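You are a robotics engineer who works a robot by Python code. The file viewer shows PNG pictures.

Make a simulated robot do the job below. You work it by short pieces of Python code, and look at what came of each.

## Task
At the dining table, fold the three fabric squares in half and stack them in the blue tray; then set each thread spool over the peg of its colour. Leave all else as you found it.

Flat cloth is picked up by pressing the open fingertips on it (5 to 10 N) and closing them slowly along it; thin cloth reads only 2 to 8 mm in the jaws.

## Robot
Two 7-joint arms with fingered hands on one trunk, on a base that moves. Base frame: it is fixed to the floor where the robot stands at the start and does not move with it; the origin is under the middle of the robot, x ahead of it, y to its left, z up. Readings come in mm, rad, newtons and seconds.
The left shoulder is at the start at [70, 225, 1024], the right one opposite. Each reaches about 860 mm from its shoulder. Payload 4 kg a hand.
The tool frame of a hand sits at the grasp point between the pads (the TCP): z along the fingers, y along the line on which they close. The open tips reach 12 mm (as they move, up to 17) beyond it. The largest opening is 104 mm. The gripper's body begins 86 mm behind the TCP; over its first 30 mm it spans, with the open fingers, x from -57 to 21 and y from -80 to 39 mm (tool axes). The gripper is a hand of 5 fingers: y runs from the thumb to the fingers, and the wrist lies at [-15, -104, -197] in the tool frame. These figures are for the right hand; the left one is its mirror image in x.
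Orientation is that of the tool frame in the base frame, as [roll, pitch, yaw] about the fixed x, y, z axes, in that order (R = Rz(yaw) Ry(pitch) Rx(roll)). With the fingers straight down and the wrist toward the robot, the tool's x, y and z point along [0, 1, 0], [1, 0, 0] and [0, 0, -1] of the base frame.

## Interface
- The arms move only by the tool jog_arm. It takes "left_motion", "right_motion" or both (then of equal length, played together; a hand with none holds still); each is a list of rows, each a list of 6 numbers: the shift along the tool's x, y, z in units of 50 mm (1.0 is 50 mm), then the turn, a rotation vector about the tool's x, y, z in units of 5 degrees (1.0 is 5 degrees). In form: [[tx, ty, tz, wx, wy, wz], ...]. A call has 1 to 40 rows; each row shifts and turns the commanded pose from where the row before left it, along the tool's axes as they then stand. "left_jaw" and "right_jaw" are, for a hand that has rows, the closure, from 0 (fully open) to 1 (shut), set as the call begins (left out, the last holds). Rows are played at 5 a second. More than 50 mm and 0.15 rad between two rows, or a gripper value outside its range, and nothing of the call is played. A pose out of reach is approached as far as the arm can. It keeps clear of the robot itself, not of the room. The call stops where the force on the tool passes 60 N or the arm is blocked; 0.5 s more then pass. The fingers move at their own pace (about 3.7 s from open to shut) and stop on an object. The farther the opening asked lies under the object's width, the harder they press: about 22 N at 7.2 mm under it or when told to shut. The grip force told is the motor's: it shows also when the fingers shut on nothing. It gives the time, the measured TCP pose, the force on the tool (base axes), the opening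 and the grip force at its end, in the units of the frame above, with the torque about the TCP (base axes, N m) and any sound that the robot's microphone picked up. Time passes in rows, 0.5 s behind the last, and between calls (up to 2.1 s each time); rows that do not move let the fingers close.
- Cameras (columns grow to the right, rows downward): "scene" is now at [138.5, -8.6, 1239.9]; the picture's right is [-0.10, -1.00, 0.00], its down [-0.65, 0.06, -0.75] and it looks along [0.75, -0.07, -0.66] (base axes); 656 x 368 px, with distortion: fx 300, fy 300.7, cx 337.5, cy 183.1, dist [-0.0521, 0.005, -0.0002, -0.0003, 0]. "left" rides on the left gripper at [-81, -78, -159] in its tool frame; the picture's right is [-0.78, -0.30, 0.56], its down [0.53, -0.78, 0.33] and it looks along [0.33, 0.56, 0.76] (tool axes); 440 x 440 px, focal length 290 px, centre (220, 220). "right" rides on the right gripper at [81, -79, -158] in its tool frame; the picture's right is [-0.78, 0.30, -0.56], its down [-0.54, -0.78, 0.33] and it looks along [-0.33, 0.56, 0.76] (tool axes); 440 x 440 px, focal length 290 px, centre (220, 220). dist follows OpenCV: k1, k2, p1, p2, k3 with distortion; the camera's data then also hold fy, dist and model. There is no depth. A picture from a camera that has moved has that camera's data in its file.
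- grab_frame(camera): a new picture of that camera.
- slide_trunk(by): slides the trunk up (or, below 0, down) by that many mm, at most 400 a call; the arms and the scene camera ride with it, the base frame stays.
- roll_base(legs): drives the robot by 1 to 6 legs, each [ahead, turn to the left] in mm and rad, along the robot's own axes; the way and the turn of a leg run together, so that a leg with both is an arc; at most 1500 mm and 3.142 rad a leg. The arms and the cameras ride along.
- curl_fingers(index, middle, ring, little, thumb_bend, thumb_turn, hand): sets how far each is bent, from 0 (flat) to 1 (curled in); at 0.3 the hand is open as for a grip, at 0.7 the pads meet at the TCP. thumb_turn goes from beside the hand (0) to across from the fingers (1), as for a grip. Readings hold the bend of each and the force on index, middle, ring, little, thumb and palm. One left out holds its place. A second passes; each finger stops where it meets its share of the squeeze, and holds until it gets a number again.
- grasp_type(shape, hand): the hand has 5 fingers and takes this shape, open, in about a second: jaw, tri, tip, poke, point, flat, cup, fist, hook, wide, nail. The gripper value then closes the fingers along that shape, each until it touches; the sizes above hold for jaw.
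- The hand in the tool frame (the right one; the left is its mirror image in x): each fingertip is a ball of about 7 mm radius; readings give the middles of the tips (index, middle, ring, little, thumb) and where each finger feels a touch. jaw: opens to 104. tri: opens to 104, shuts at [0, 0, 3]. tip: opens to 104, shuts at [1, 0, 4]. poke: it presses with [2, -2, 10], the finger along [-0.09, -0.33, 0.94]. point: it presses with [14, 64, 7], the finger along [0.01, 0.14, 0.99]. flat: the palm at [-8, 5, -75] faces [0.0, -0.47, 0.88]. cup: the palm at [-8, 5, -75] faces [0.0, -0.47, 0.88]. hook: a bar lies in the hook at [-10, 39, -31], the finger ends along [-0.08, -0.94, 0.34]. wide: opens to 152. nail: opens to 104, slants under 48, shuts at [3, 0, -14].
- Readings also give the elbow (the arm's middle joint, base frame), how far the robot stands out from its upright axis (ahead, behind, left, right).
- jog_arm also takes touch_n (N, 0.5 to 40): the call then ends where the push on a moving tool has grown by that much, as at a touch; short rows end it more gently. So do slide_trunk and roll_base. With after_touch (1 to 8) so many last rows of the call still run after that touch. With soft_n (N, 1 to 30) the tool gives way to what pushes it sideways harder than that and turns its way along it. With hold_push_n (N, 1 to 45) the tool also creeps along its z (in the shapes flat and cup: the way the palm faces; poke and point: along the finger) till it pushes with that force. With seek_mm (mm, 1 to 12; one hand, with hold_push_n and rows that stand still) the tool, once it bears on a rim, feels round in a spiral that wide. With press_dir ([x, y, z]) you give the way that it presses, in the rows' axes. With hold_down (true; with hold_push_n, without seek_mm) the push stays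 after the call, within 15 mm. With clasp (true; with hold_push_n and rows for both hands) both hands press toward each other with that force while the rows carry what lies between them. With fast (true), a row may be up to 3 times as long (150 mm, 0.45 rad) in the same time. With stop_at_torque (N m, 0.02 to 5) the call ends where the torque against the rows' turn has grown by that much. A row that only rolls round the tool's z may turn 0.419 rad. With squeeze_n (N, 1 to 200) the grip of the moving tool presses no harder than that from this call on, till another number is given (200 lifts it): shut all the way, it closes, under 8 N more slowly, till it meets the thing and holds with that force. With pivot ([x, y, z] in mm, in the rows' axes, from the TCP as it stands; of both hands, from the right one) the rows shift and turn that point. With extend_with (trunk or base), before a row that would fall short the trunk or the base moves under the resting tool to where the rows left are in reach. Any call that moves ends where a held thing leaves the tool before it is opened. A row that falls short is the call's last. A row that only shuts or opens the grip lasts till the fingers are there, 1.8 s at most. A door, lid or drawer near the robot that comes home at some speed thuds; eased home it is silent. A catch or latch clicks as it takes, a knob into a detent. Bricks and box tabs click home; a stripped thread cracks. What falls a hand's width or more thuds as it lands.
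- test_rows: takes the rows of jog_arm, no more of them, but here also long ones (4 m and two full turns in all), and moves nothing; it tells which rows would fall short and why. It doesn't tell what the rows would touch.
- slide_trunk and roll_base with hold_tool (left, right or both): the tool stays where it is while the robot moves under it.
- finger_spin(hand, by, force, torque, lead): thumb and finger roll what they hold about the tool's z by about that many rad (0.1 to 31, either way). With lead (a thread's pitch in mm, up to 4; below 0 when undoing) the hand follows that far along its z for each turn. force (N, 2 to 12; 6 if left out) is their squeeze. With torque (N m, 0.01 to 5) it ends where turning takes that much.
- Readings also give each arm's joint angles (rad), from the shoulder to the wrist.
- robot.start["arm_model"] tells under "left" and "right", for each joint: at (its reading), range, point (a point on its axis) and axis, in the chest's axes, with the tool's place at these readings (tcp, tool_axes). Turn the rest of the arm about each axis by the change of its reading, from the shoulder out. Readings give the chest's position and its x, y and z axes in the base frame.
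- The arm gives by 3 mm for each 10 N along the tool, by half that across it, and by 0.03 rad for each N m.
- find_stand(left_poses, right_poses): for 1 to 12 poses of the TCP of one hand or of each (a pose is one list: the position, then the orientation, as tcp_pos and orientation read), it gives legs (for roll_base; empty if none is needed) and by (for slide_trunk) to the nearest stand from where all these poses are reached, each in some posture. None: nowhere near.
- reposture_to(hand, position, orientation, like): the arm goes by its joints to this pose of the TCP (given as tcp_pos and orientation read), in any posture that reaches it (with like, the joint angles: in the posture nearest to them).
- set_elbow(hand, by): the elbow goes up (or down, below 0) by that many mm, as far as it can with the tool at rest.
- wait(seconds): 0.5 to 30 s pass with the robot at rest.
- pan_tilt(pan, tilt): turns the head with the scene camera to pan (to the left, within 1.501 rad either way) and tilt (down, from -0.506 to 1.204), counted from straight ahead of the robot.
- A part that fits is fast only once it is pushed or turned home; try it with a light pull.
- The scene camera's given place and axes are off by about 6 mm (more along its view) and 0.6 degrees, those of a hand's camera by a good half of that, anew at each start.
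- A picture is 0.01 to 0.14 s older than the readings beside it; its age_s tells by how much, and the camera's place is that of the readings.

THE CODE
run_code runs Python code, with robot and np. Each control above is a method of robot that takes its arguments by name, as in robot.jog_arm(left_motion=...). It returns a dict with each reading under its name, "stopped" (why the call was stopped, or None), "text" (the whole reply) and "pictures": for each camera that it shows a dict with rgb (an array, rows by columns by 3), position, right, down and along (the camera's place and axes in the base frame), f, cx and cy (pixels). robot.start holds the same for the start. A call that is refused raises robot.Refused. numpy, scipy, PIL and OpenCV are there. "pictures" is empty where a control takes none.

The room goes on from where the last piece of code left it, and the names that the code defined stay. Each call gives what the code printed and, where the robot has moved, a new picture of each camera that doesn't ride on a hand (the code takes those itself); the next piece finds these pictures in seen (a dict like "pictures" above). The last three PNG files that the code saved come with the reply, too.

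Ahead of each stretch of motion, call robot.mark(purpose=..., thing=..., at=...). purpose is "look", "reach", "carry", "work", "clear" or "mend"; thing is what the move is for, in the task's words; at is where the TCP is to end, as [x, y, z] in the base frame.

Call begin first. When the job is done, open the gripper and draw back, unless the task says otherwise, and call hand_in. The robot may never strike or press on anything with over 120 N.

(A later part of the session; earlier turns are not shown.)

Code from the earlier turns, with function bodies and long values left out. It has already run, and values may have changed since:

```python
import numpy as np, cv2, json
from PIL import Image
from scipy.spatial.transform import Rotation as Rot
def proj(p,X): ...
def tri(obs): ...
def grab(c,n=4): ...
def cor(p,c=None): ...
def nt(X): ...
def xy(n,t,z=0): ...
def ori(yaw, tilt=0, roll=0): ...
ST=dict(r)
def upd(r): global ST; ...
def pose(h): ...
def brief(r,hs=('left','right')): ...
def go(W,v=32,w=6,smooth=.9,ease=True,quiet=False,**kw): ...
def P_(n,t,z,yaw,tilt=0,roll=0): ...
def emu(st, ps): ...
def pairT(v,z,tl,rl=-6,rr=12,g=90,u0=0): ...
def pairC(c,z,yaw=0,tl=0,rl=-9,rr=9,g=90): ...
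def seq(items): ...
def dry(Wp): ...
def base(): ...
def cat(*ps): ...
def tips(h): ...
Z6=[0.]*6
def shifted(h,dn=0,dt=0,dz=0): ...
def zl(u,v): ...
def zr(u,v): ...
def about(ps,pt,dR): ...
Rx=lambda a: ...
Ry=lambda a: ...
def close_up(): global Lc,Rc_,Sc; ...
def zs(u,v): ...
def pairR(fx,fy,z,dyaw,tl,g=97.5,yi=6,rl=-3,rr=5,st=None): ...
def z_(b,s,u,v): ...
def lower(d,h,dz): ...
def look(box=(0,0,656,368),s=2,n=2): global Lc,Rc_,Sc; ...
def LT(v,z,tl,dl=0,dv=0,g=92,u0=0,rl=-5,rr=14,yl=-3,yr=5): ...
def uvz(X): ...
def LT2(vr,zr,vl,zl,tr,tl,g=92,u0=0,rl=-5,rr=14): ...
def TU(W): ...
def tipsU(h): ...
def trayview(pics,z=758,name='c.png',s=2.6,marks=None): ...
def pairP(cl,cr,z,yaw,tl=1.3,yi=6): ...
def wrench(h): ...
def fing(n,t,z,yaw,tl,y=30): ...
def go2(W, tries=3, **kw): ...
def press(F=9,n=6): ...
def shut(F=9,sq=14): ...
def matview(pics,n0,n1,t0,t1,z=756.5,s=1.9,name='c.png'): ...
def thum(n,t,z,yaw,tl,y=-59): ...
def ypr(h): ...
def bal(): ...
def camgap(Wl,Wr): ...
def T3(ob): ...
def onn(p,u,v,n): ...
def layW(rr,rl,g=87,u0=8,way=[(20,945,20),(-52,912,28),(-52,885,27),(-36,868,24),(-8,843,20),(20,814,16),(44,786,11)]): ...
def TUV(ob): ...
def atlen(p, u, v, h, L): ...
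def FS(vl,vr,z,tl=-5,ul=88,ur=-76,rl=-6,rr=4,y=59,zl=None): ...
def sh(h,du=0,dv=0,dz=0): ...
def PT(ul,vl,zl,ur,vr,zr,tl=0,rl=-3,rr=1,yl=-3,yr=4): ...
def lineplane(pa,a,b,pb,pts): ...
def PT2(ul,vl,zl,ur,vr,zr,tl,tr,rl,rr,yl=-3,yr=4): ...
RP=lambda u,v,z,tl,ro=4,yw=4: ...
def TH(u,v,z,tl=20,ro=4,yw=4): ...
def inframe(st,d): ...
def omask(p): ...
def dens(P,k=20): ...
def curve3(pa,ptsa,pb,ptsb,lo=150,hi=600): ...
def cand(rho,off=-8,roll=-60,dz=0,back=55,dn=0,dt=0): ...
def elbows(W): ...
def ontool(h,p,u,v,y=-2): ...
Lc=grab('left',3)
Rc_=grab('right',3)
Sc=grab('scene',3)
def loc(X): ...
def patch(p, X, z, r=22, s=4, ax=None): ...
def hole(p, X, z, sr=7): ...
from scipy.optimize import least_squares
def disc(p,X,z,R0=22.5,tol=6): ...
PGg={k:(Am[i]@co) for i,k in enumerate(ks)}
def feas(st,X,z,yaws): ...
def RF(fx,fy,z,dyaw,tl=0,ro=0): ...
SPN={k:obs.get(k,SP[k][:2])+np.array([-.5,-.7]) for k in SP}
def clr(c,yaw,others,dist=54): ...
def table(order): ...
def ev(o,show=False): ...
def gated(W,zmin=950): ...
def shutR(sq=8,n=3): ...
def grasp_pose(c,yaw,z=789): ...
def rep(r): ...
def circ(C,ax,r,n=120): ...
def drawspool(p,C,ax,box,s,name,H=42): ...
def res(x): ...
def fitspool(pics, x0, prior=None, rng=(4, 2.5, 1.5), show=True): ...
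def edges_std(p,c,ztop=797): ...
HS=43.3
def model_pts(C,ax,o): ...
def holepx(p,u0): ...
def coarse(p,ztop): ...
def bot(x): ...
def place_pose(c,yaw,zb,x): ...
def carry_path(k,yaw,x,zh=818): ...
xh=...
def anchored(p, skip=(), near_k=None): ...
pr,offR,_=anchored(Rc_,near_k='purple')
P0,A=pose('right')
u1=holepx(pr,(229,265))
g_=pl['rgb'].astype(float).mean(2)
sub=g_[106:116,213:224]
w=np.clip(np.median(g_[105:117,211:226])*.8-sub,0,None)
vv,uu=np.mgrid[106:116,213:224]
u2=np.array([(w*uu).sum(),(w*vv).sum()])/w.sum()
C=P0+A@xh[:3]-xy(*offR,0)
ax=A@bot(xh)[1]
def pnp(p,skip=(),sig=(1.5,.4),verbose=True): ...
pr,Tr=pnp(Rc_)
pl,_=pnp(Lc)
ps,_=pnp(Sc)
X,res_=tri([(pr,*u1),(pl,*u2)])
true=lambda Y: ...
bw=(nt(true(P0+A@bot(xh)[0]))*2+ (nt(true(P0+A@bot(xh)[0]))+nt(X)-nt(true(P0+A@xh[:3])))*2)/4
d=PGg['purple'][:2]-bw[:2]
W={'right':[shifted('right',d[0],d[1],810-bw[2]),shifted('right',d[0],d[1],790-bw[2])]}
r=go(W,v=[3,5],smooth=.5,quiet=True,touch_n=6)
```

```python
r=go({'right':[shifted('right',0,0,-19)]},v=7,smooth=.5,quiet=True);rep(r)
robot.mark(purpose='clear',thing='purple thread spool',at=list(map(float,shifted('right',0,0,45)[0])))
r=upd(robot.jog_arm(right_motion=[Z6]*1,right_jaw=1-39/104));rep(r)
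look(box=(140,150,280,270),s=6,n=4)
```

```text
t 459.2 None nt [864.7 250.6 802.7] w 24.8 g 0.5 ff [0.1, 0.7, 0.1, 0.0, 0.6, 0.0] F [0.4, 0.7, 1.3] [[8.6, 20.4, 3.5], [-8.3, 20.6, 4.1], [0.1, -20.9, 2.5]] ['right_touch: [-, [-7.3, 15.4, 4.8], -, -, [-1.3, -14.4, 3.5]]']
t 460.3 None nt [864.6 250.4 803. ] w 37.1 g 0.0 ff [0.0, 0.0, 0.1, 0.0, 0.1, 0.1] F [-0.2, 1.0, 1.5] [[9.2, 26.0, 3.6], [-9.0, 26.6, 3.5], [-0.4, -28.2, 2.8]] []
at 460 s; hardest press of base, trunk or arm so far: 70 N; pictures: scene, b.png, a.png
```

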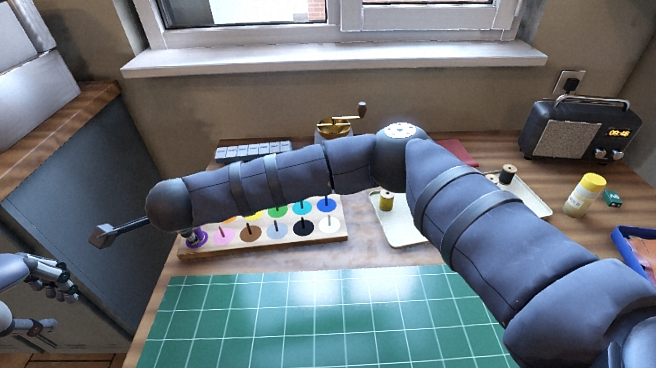

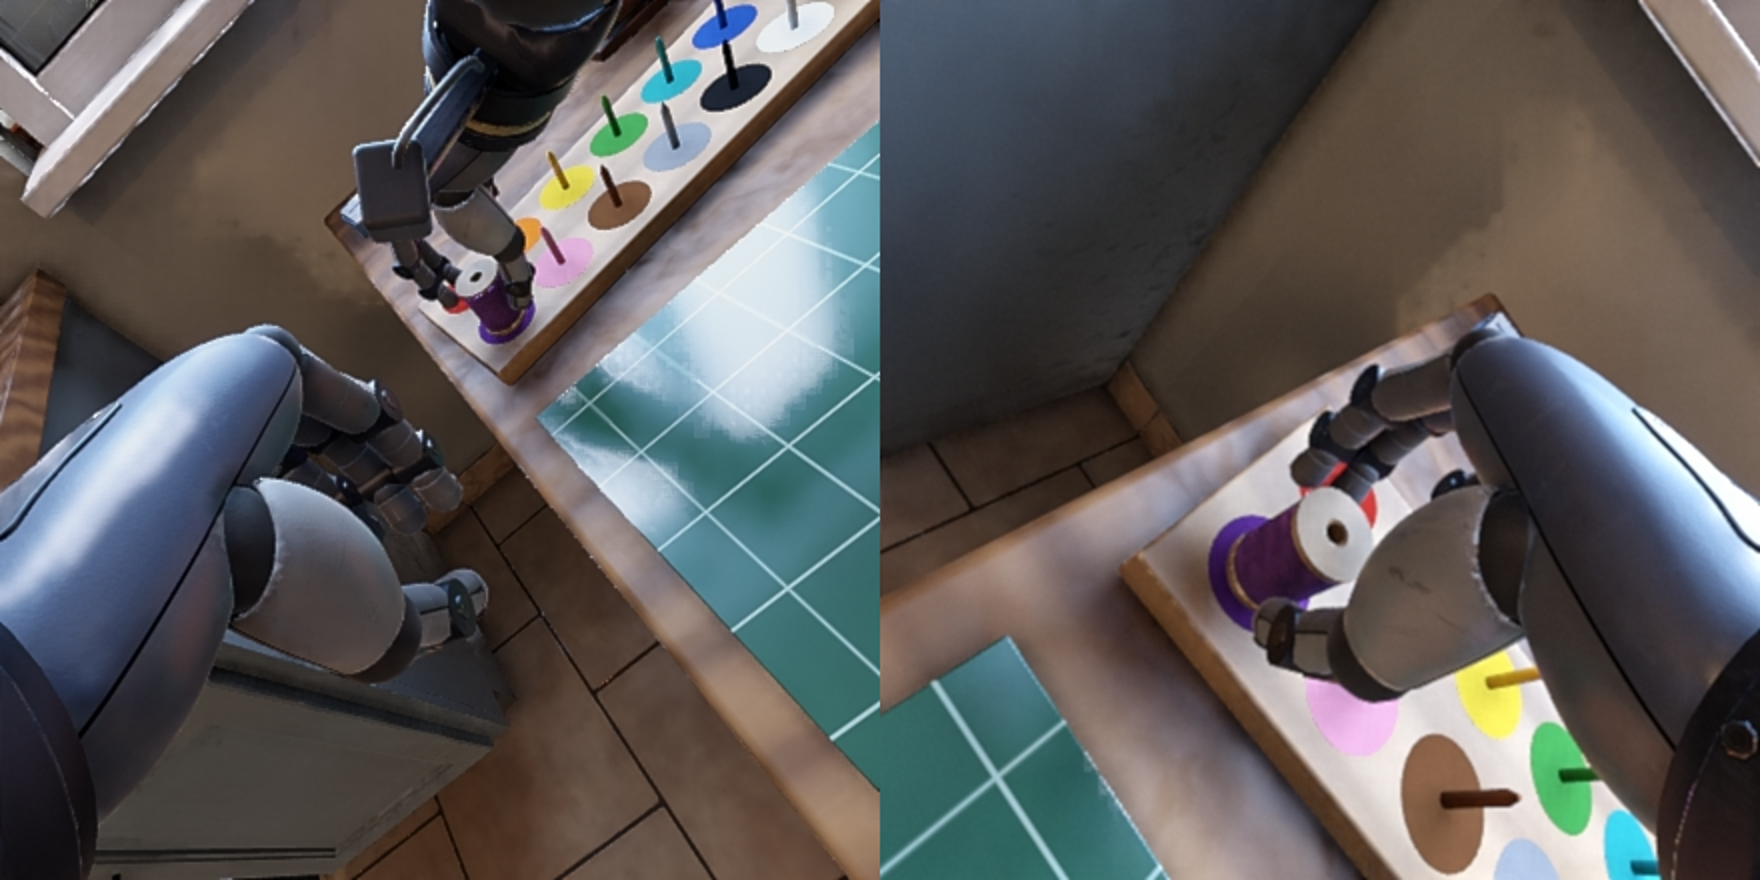

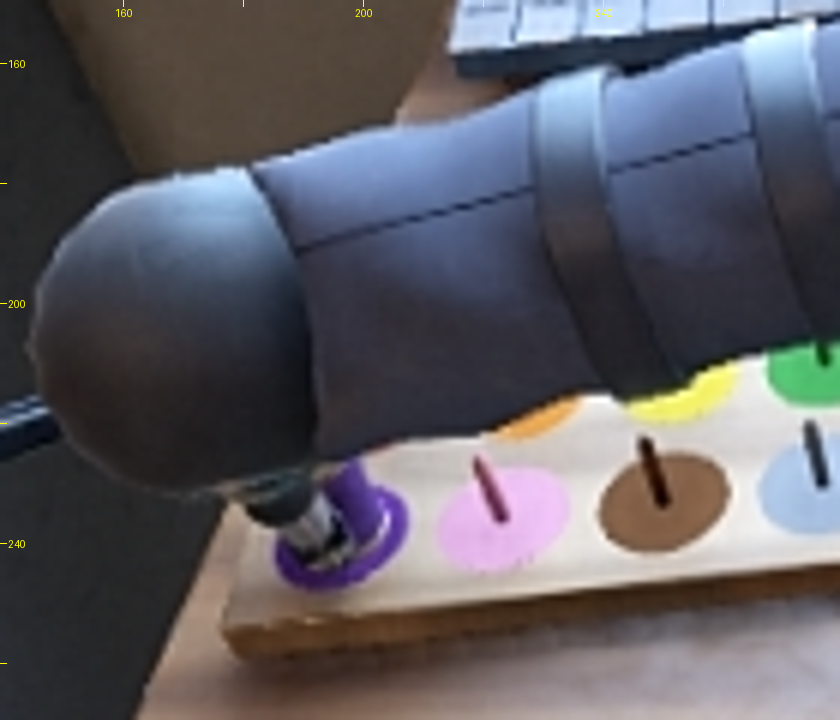

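```python
DONE=['purple'];YOFF=np.array([-.5,3.6,0])
def grasp_pose(c,yaw,z=789):
    A=ori(yaw);return xy(c[0],c[1],z)-A@YOFF,A
def to_spool(k,yaw,wopen=41):
    c=SPN[k];P0,A=pose('right');s=nt(P0)[:2];y0=ypr('right')[0];d=c-s;d/=np.linalg.norm(d)
    W={'right':[(P0+np.array([0,0,34.]),A),P_(*(s+d*35),858,y0+(yaw-y0)*.1),P_(*(c-d*35),850,yaw-(yaw-y0)*.05),grasp_pose(c,yaw,820)]}
    if not gated(W): return None
    robot.mark(purpose='reach',thing=k+' thread spool',at=list(map(float,grasp_pose(c,yaw)[0])))
    r=go(W,v=[18,28,44,22],w=7,smooth=1.0,quiet=True,right_jaw=1-wopen/104);rep(r);print('  elbow',nt(r['right_elbow']).round(),r['right_joint angles'])
    if r['stopped']: return None
    global Rc_
    Rc_=grab('right',4);h=hole(cor(Rc_),c,797);print('  hole',h,None if h is None else (h[0]-c).round(1))
    return None if h is None else h[0]
def take(k,c,yaw,wc=23,sq=4):
    global Rc_,xh
    r=go({'right':[grasp_pose(c,yaw)]},v=13,smooth=.7,quiet=True)
    if r['stopped']: rep(r);return False
    print('  at',(nt(r['right_tcp_pos'])-nt(grasp_pose(c,yaw)[0])).round(1))
    r=upd(robot.jog_arm(right_motion=[Z6]*3,right_jaw=1-wc/104,squeeze_n=sq));rep(r)
    Rc_=grab('right',4);z0=nt(pose('right')[0])[2]-798.3
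    xh=fitspool([cor(Rc_)],coarse(cor(Rc_),z0),prior=z0,rng=(1.8,1.3,1.3))
    ff=r['right_finger forces'];return ff[4]>1 and ff[0]+ff[1]>1 and abs(xh[0])<4.5 and np.abs(xh[3:]).max()<.23
c=to_spool('black',-15)
if c is not None: print(take('black',c,-15))
look()
```

```text
right elbow lowest [ 797. -134. 1026.    0.] end [ 618. -532. 1050.    0.] q [ 1.48  1.57 -1.58  1.47  1.2  -0.92  0.67]
t 465.2 None nt [1027.8 -484.   821.1] w 38.8 g 0.1 ff [0.1, 0.1, 0.0, 0.1, 0.0, 0.0] F [0.2, -0.6, 1.9] [[8.8, 27.5, 3.3], [-8.6, 27.0, 3.0], [-0.4, -28.2, 2.8]] []
  elbow [ 620. -529. 1051.] [1.356, 1.56, -1.459, 1.443, 1.21, -0.925, 0.653]
  hole (array([1027.17, -483.96]), np.float32(7.6008463)) [-1.9  1.8]
  at [ 0.  -0.9  0. ]
t 467.8 None nt [1023.9 -483.3  789.2] w 27.5 g 3.9 ff [1.0, 1.5, 0.0, 0.0, 2.6, 0.0] F [-4.1, -0.3, 0.7] [[8.5, 18.6, 4.2], [-8.9, 20.9, 2.4], [0.1, -19.7, 3.2]] ['right_touch: [[6.1, 13.8, 4.2], [-6.6, 14.8, 3.5], -, -, [-2.3, -14.0, 2.2]]']
  fit top [ 0.6  4.4 -8.2] tilt [-0.9 -1.1] bottom [-0.1  3.5 35.1] n [48] med 0.21 world bottom [1027.5 -484.7  754.1] lean [-1.1 -1.1]
True
at 468 s; hardest press of base, trunk or arm so far: 70 N; pictures: scene, c.png, b.png, a.png
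```

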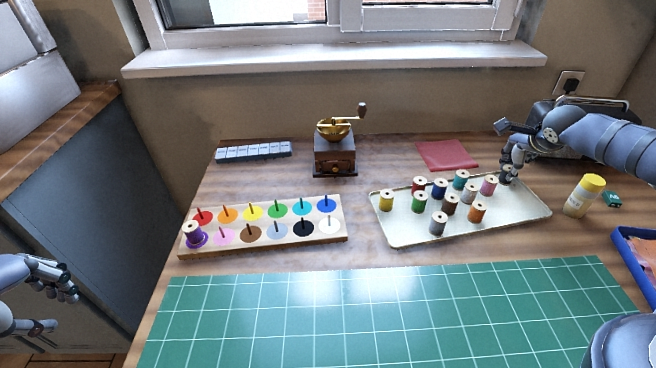

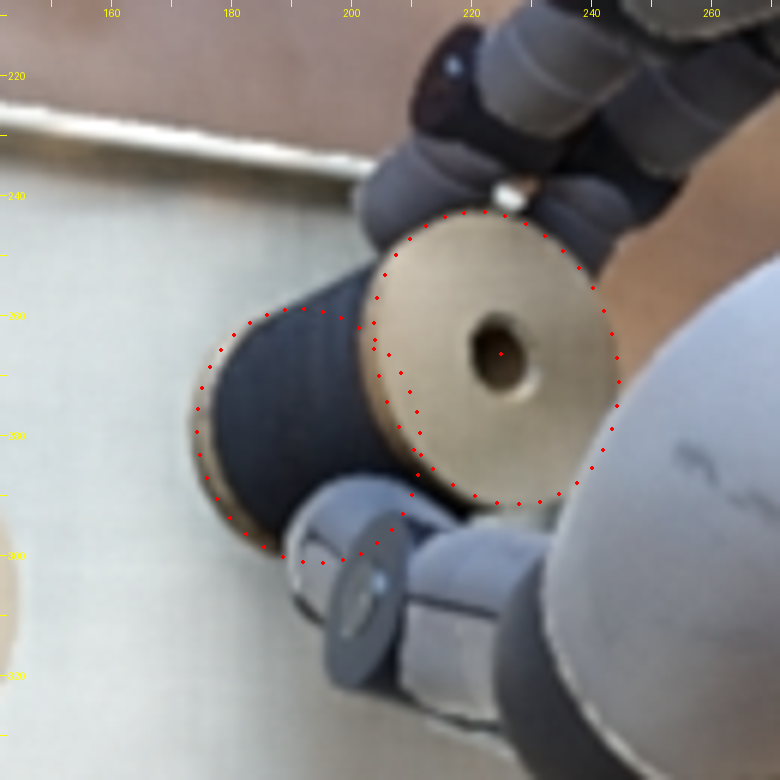

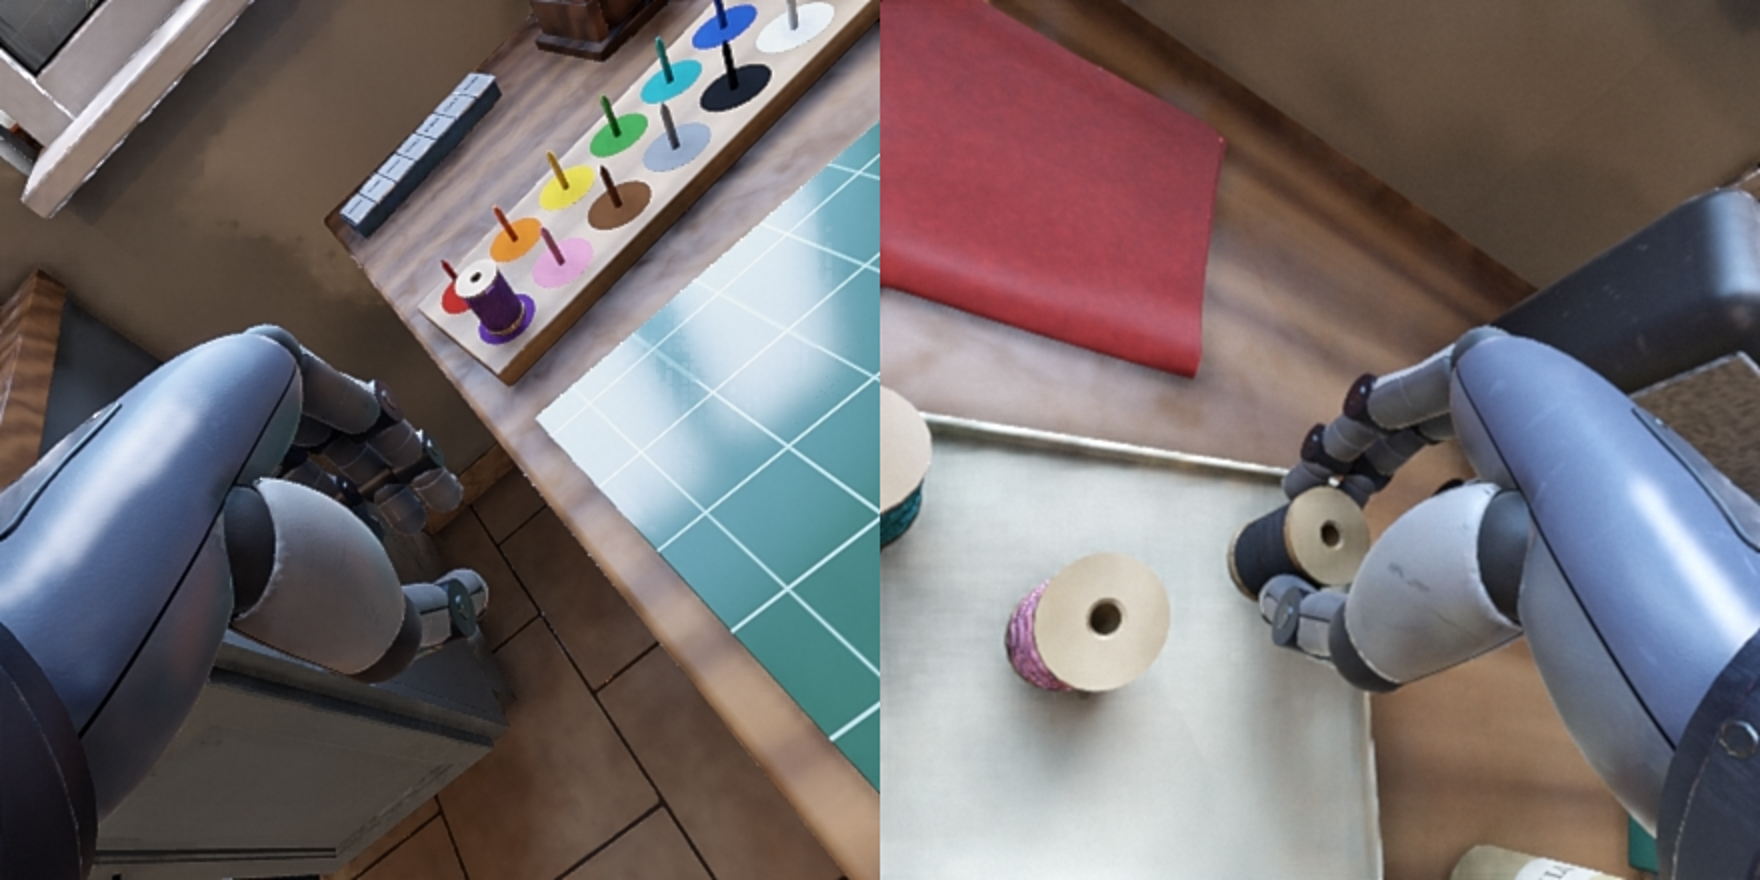

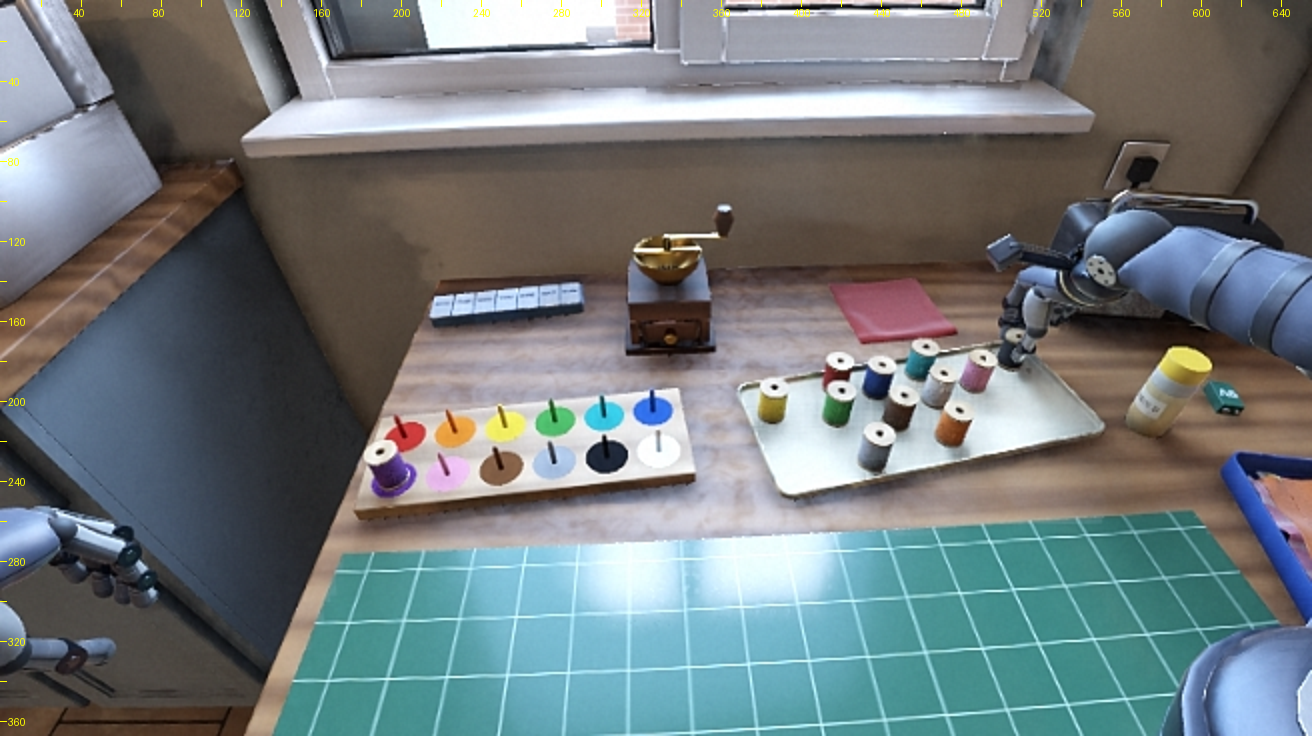

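```python
POFF=np.array([-1.5,1.3])
def measure(k):
    global xh,Rc_,Lc,Sc
    Rc_=grab('right',4);Lc=grab('left',4)
    xh=fitspool([cor(Rc_)],coarse(cor(Rc_),xh[2]),prior=xh[2],rng=(1.8,1.3,1.3))
    pr,Tr=pnp(Rc_,skip=DONE);pl,_=pnp(Lc,skip=DONE,verbose=False);P0,A=pose('right')
    true=lambda Y:Tr[2]+Tr[1]@(Y-Tr[2])+Tr[0]
    C=true(P0+A@xh[:3]);B=true(P0+A@bot(xh)[0]);ax=Tr[1]@A@bot(xh)[1];u=proj(pl,[C])[0];sh_=np.zeros(3)
    if 8<u[0]<432 and 8<u[1]<432:
        g_=pl['rgb'].astype(float).mean(2);vv,uu=np.mgrid[:440,:440];u2=u
        for _ in range(3):
            d=np.hypot(uu-u2[0],vv-u2[1]);w=np.clip(np.percentile(g_[d<6],80)*.7-g_,0,None)*(d<3.8)
            if w.sum()<=0: break
            u2=np.array([(w*uu).sum(),(w*vv).sum()])/w.sum()
        X,rs=tri([(pr,*proj(pr,[C])[0]),(pl,*u2)]);print('  stereo shift',nt(X-C).round(1),rs)
        if max(rs)<.6 and np.linalg.norm(X-C)<3.5: sh_=(X-C)*.6
    B=B+sh_;ub=np.clip(proj(pl,[B])[0].astype(int),45,395)
    a=np.array(Image.open('c.png'));b=np.array(drawspool(pl,C+sh_,ax,(ub[0]-45,ub[1]-45,ub[0]+45,ub[1]+45),9,None,H=HS).resize((780,780)));Image.fromarray(np.hstack([a,b])).save('c.png')
    bw=nt(B);d=PGg[k][:2]-bw[:2];print('  bottom',bw.round(1),'correction',d.round(1),'lean',np.degrees(nt(ax)[:2]).round(1));return d,bw[2]
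def deliver(k,yaw):
    W={'right':carry_path(k,yaw,xh,817)}
    if not gated(W): return None
    robot.mark(purpose='carry',thing=k+' thread spool',at=list(map(float,place_pose(PGg[k],yaw,768.7,xh)[0])))
    r=go(W,v=[16,24,38,16],smooth=1.0,quiet=True);rep(r)
    if r['stopped'] or r['right_finger forces'][4]<.3: return None
    return measure(k)
m=deliver('black',10)
```

```text
right elbow lowest [ 799. -319. 1021.    0.] end [ 799. -319. 1021.    0.] q [ 1.44  0.7  -1.44  2.03  0.84 -1.59  1.49]
t 472.7 None nt [886.2  27.  853.3] w 28.2 g 3.8 ff [1.7, 1.3, 0.0, 0.0, 2.7, 0.1] F [0.5, 0.0, 0.9] [[8.0, 19.3, 3.6], [-8.8, 20.3, 3.5], [1.1, -21.0, 3.2]] ['right_touch: [[5.3, 14.5, 3.0], [-7.2, 14.5, 2.9], -, -, [-1.4, -15.2, 3.4]]']
  fit top [-0.2  3.6 -9.3] tilt [ 1.2 -0.8] bottom [ 0.7  3.  34. ] n [53] med 0.16 world bottom [889.7  29.1 819.4] lean [0.1 2.4]
  pnp right d [ 1.  -0.7  0.4] rot [-0.08 -0.08  0.01] px 0.12 [('orange', [-1.2, 0.8]), ('yellow', [-1.3, 0.8]), ('green', [-1.4, 0.9]), ('teal', [-1.4, 0.9]), ('brown', [-1.2, 0.8]), ('grey', [-1.2, 0.9]), ('black', [-1.3, 1.1])]
  bottom [890.7  28.3 819.8] correction [ 0.4 -1.2] lean [0.1 2.3]
at 473 s; hardest press of base, trunk or arm so far: 70 N; pictures: scene, c.png
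```

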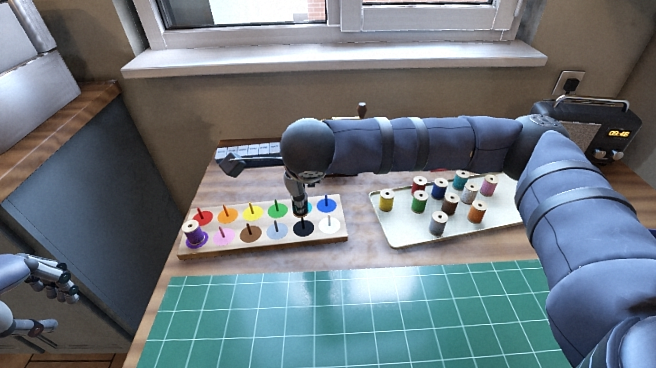

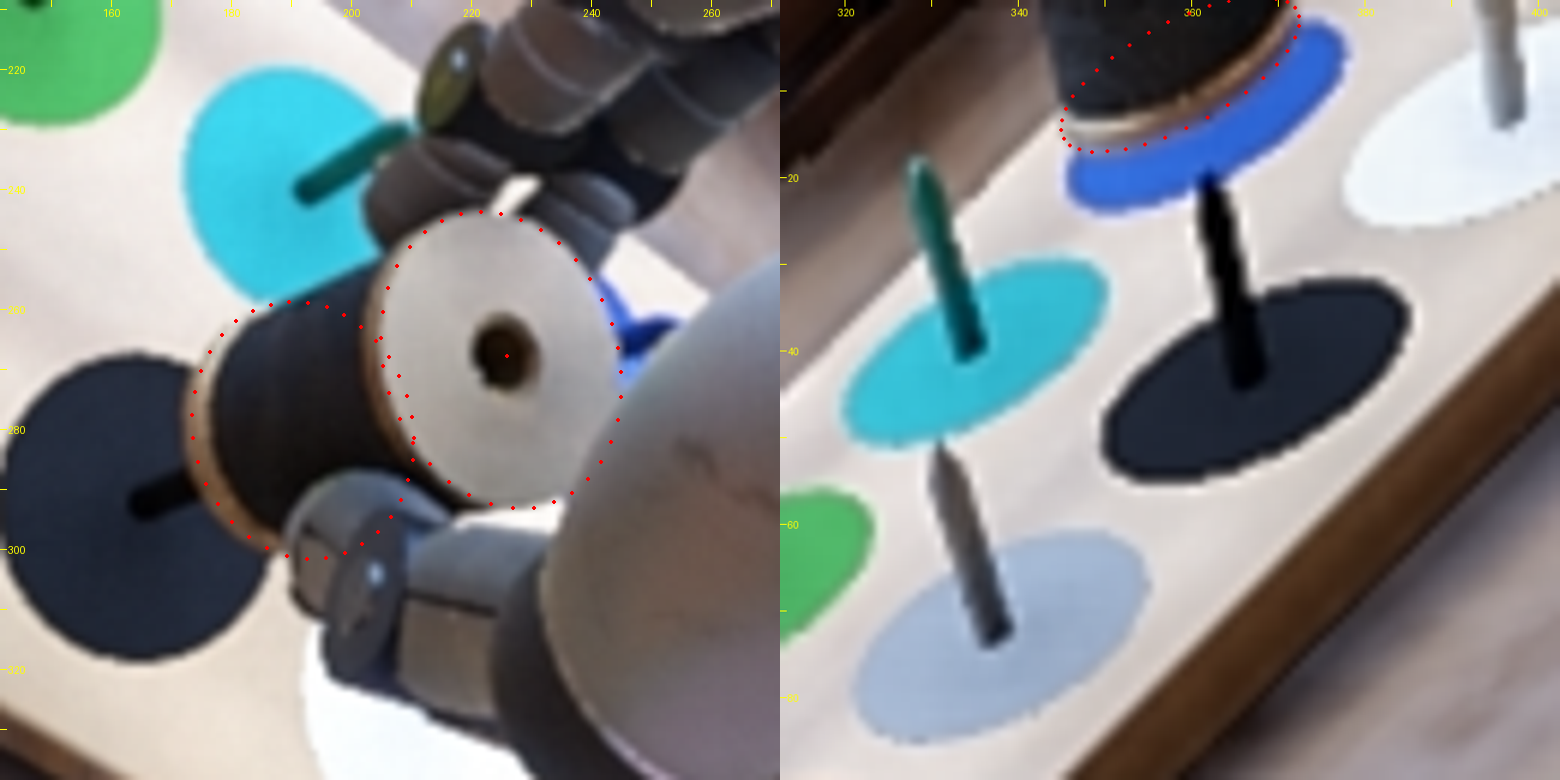

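```python
print(ST['time'],nt(pose('right')[0]),m)
def insert(k,m,wopen=39):
    global Rc_
    d,zb=m
    W={'right':[shifted('right',d[0],d[1],809-zb),shifted('right',d[0],d[1],769.8-zb)]}
    robot.mark(purpose='carry',thing=k+' thread spool',at=list(map(float,W['right'][-1][0])))
    r=go(W,v=[4,6.5],smooth=.5,quiet=True,touch_n=6);rep(r)
    Rc_=grab('right',4);x2=fitspool([cor(Rc_)],xh,prior=xh[2],rng=(2.5,1.5,1.3))
    u_now=holepx(cor(Rc_),(225,267));P0,A=pose('right');u_exp=proj(cor(Rc_),[P0+A@xh[:3]])[0]
    zleft=nt(P0)[2]-nt(W['right'][-1][0])[2];print('  hole moved px',(u_now-u_exp).round(1),'short by',round(zleft,1))
    if np.linalg.norm(u_now-u_exp)>7 or zleft>3: return False
    robot.mark(purpose='clear',thing=k+' thread spool',at=list(map(float,shifted('right',0,0,34)[0])))
    r=upd(robot.jog_arm(right_motion=[Z6],right_jaw=1-wopen/104));rep(r);DONE.append(k);return True
print(insert('black',m))
look()
```

```text
472.7 [886.22  27.02 853.3 ] (array([ 0.37, -1.21]), np.float64(819.7807334249751))
t 475.4 None nt [886.6  26.3 804. ] w 27.5 g 3.7 ff [1.4, 1.4, 0.0, 0.0, 2.7, 0.0] F [-0.9, -0.1, -0.7] [[8.3, 18.7, 2.6], [-9.1, 19.9, 3.4], [0.3, -20.7, 1.7]] ['right_touch: [[5.9, 13.8, 2.9], [-6.2, 14.8, 3.7], -, -, [-1.9, -14.1, 2.8]]']
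  fit top [-0.7  3.8 -9.3] tilt [ 2.1 -1.3] bottom [ 0.9  2.8 33.9] n [52] med 0.14 world bottom [889.9  28.5 770.2] lean [-0.5  3.3]
  hole moved px [0.7 0.2] short by 0.7
t 476.9 None nt [886.6  26.4 804. ] w 39.4 g 0.0 ff [0.0, 0.0, 0.0, 0.1, 0.1, 0.0] F [-0.8, -0.2, -0.9] [[9.0, 26.5, 4.0], [-9.3, 26.1, 3.9], [0.0, -27.4, 3.1]] []
True
at 477 s; hardest press of base, trunk or arm so far: 70 N; pictures: scene, c.png, b.png, a.png
```

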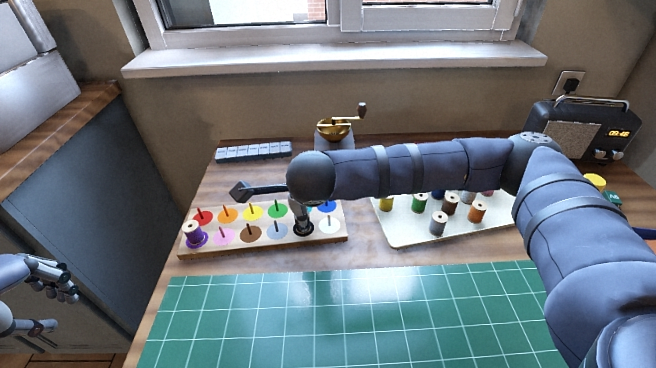

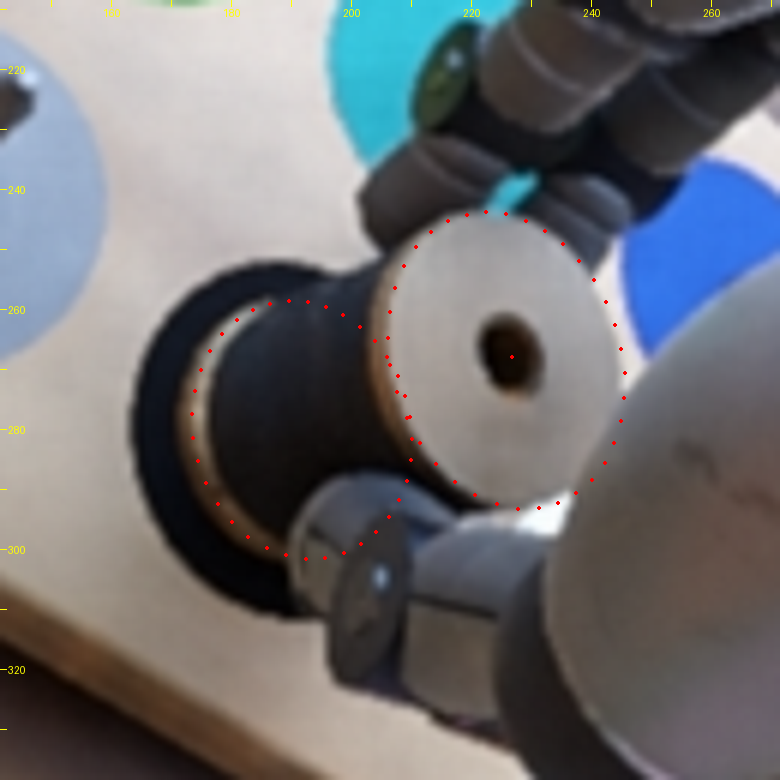

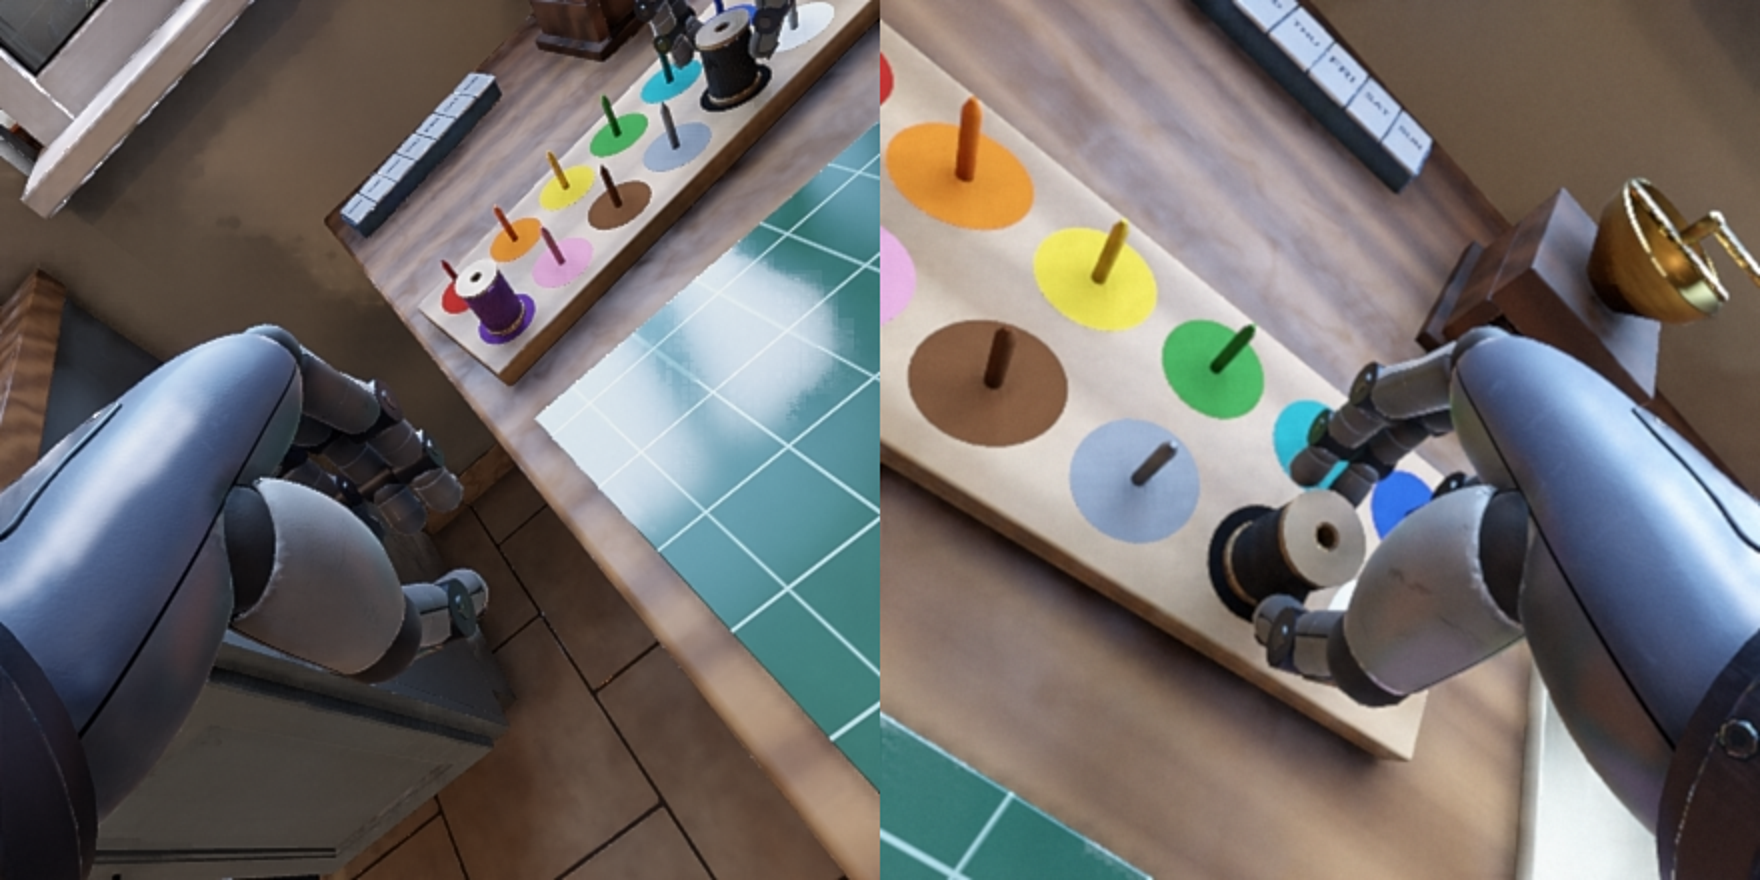

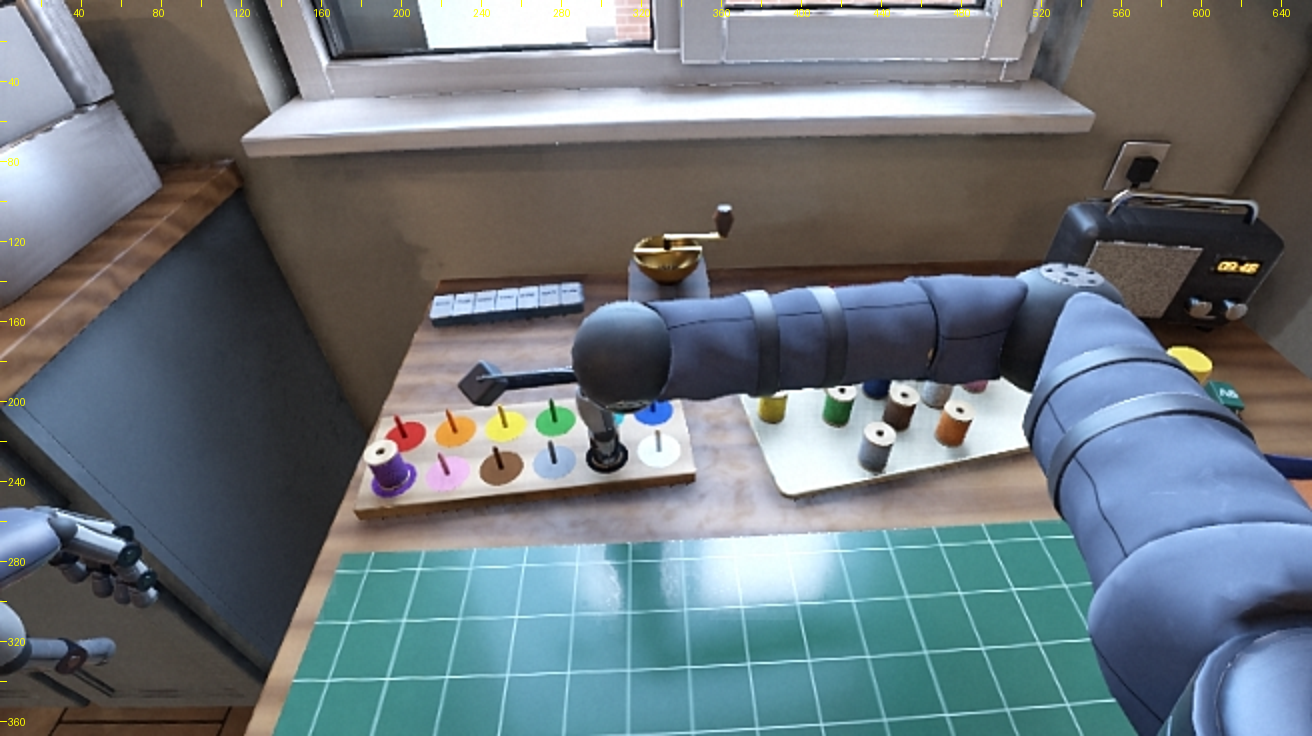

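```python
for k in SPN: SPN[k]=SPN[k]+np.array([-1.5,1.3])
def cycle(k,yp,yq,wopen=39,wpick=41):
    global m
    print('==',k)
    c=to_spool(k,yp,wpick)
    if c is None or np.linalg.norm(c-SPN[k])>4: print('STOP at hover');return False
    if not take(k,c,yp): print('STOP at grip');return False
    m=deliver(k,yq)
    if m is None or np.linalg.norm(m[0])>5 or abs(m[1]-817)>5: print('STOP over peg');return False
    Image.open('c.png').save('d.png')
    if not insert(k,m,wopen): print('STOP at insert');return False
    return True
ok=cycle('pink',-10,25);print(ok)
Lc=grab('left',2);Rc_=grab('right',2);Image.fromarray(np.hstack([Lc['rgb'],Rc_['rgb']])).resize((1320,660),Image.BICUBIC).save('b.png')
```

```text
== pink
   right elbow lowest [ 797. -321. 1007.    0.] end [ 599. -539. 1056.    0.] q [ 1.33  1.64 -1.45  1.74  1.11 -0.96  0.82]
t 480.8 None nt [ 988.6 -420.9  819.9] w 40.8 g 0.1 ff [0.1, 0.1, 0.1, 0.0, 0.0, 0.1] F [-2.2, 0.6, -0.7] [[8.3, 27.0, 4.8], [-9.1, 27.2, 4.0], [0.4, -28.5, 2.9]] []
  elbow [ 600. -538. 1058.] [1.244, 1.628, -1.372, 1.723, 1.122, -0.951, 0.799]
  hole (array([ 991.34, -420.06]), np.float32(7.93614)) [0.2 1.6]
  at [1.  0.5 0.1]
t 483.4 None nt [ 988.9 -418.7  789.4] w 27.2 g 3.8 ff [0.4, 3.1, 0.0, 0.1, 3.2, 0.1] F [-0.1, 0.5, -0.6] [[7.1, 19.5, 4.1], [-9.4, 19.6, 3.8], [-0.1, -22.0, 3.4]] ['right_touch: [[4.6, 14.4, 4.0], [-7.0, 14.2, 3.9], -, -, [1.1, -14.2, 3.6]]']
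  fit top [-0.9  2.5 -8.6] tilt [ 0.5 -0.7] bottom [-0.6  2.  34.7] n [50] med 0.11 world bottom [ 990.8 -419.7  754.7] lean [-0.5  0.4]
   right elbow lowest [ 804. -170. 1009.    0.] end [ 804. -170. 1009.    0.] q [ 1.42  0.24 -1.4   1.6   0.8  -1.51  1.25]
t 488.6 None nt [870.9 195.8 851.4] w 26.9 g 3.6 ff [0.4, 3.2, 0.0, 0.0, 3.4, 0.0] F [-0.6, 1.0, -1.2] [[7.1, 19.5, 4.1], [-8.4, 20.1, 4.5], [-0.1, -22.0, 3.4]] ['right_touch: [[4.8, 14.0, 3.4], [-6.9, 15.3, 3.7], -, -, [-0.3, -16.5, 3.5]]']
  fit top [-1.9  2.8 -8.2] tilt [-0.6 -0. ] bottom [-2.3  2.8 35.1] n [46] med 0.08 world bottom [875.  194.8 816.3] lean [ 1.2 -0.7]
  pnp right d [ 2.2 -1.9  0.4] rot [-0.11 -0.08  0.04] px 0.1 [('red', [-2.5, 2.1]), ('teal', [-3.1, 2.6]), ('blue', [-3.1, 3.0]), ('brown', [-2.7, 2.2]), ('grey', [-2.7, 2.5])]
  stereo shift [-0.5  0.5  0.7] [0.3, 0.3]
  bottom [876.9 193.2 817.2] correction [-0.3  1. ] lean [ 1.2 -0.8]
t 491.2 None nt [871.  196.5 803.9] w 26.9 g 3.7 ff [0.4, 3.2, 0.0, 0.0, 3.3, 0.0] F [0.3, -0.1, -1.1] [[7.1, 19.5, 4.1], [-8.4, 20.1, 4.5], [-0.1, -22.0, 3.4]] ['right_touch: [[5.7, 13.9, 4.0], [-7.7, 15.5, 3.6], -, -, [0.0, -16.1, 2.8]]']
  fit top [-2.3  3.4 -6.4] tilt [-0.9  0.7] bottom [-2.9  4.  36.9] n [48] med 0.23 world bottom [876.4 195.5 767.1] lean [ 1.9 -0.6]
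  hole moved px [-1. -0.] short by -0.1
t 492.7 None nt [871.2 196.5 804.4] w 38.8 g 0.1 ff [0.0, 0.0, 0.0, 0.0, 0.0, 0.1] F [0.4, -0.5, -1.1] [[8.2, 26.0, 4.2], [-7.8, 26.7, 3.9], [0.9, -28.1, 3.2]] []
True
at 493 s; hardest press of base, trunk or arm so far: 70 N; pictures: scene, d.png, c.png, b.png
```

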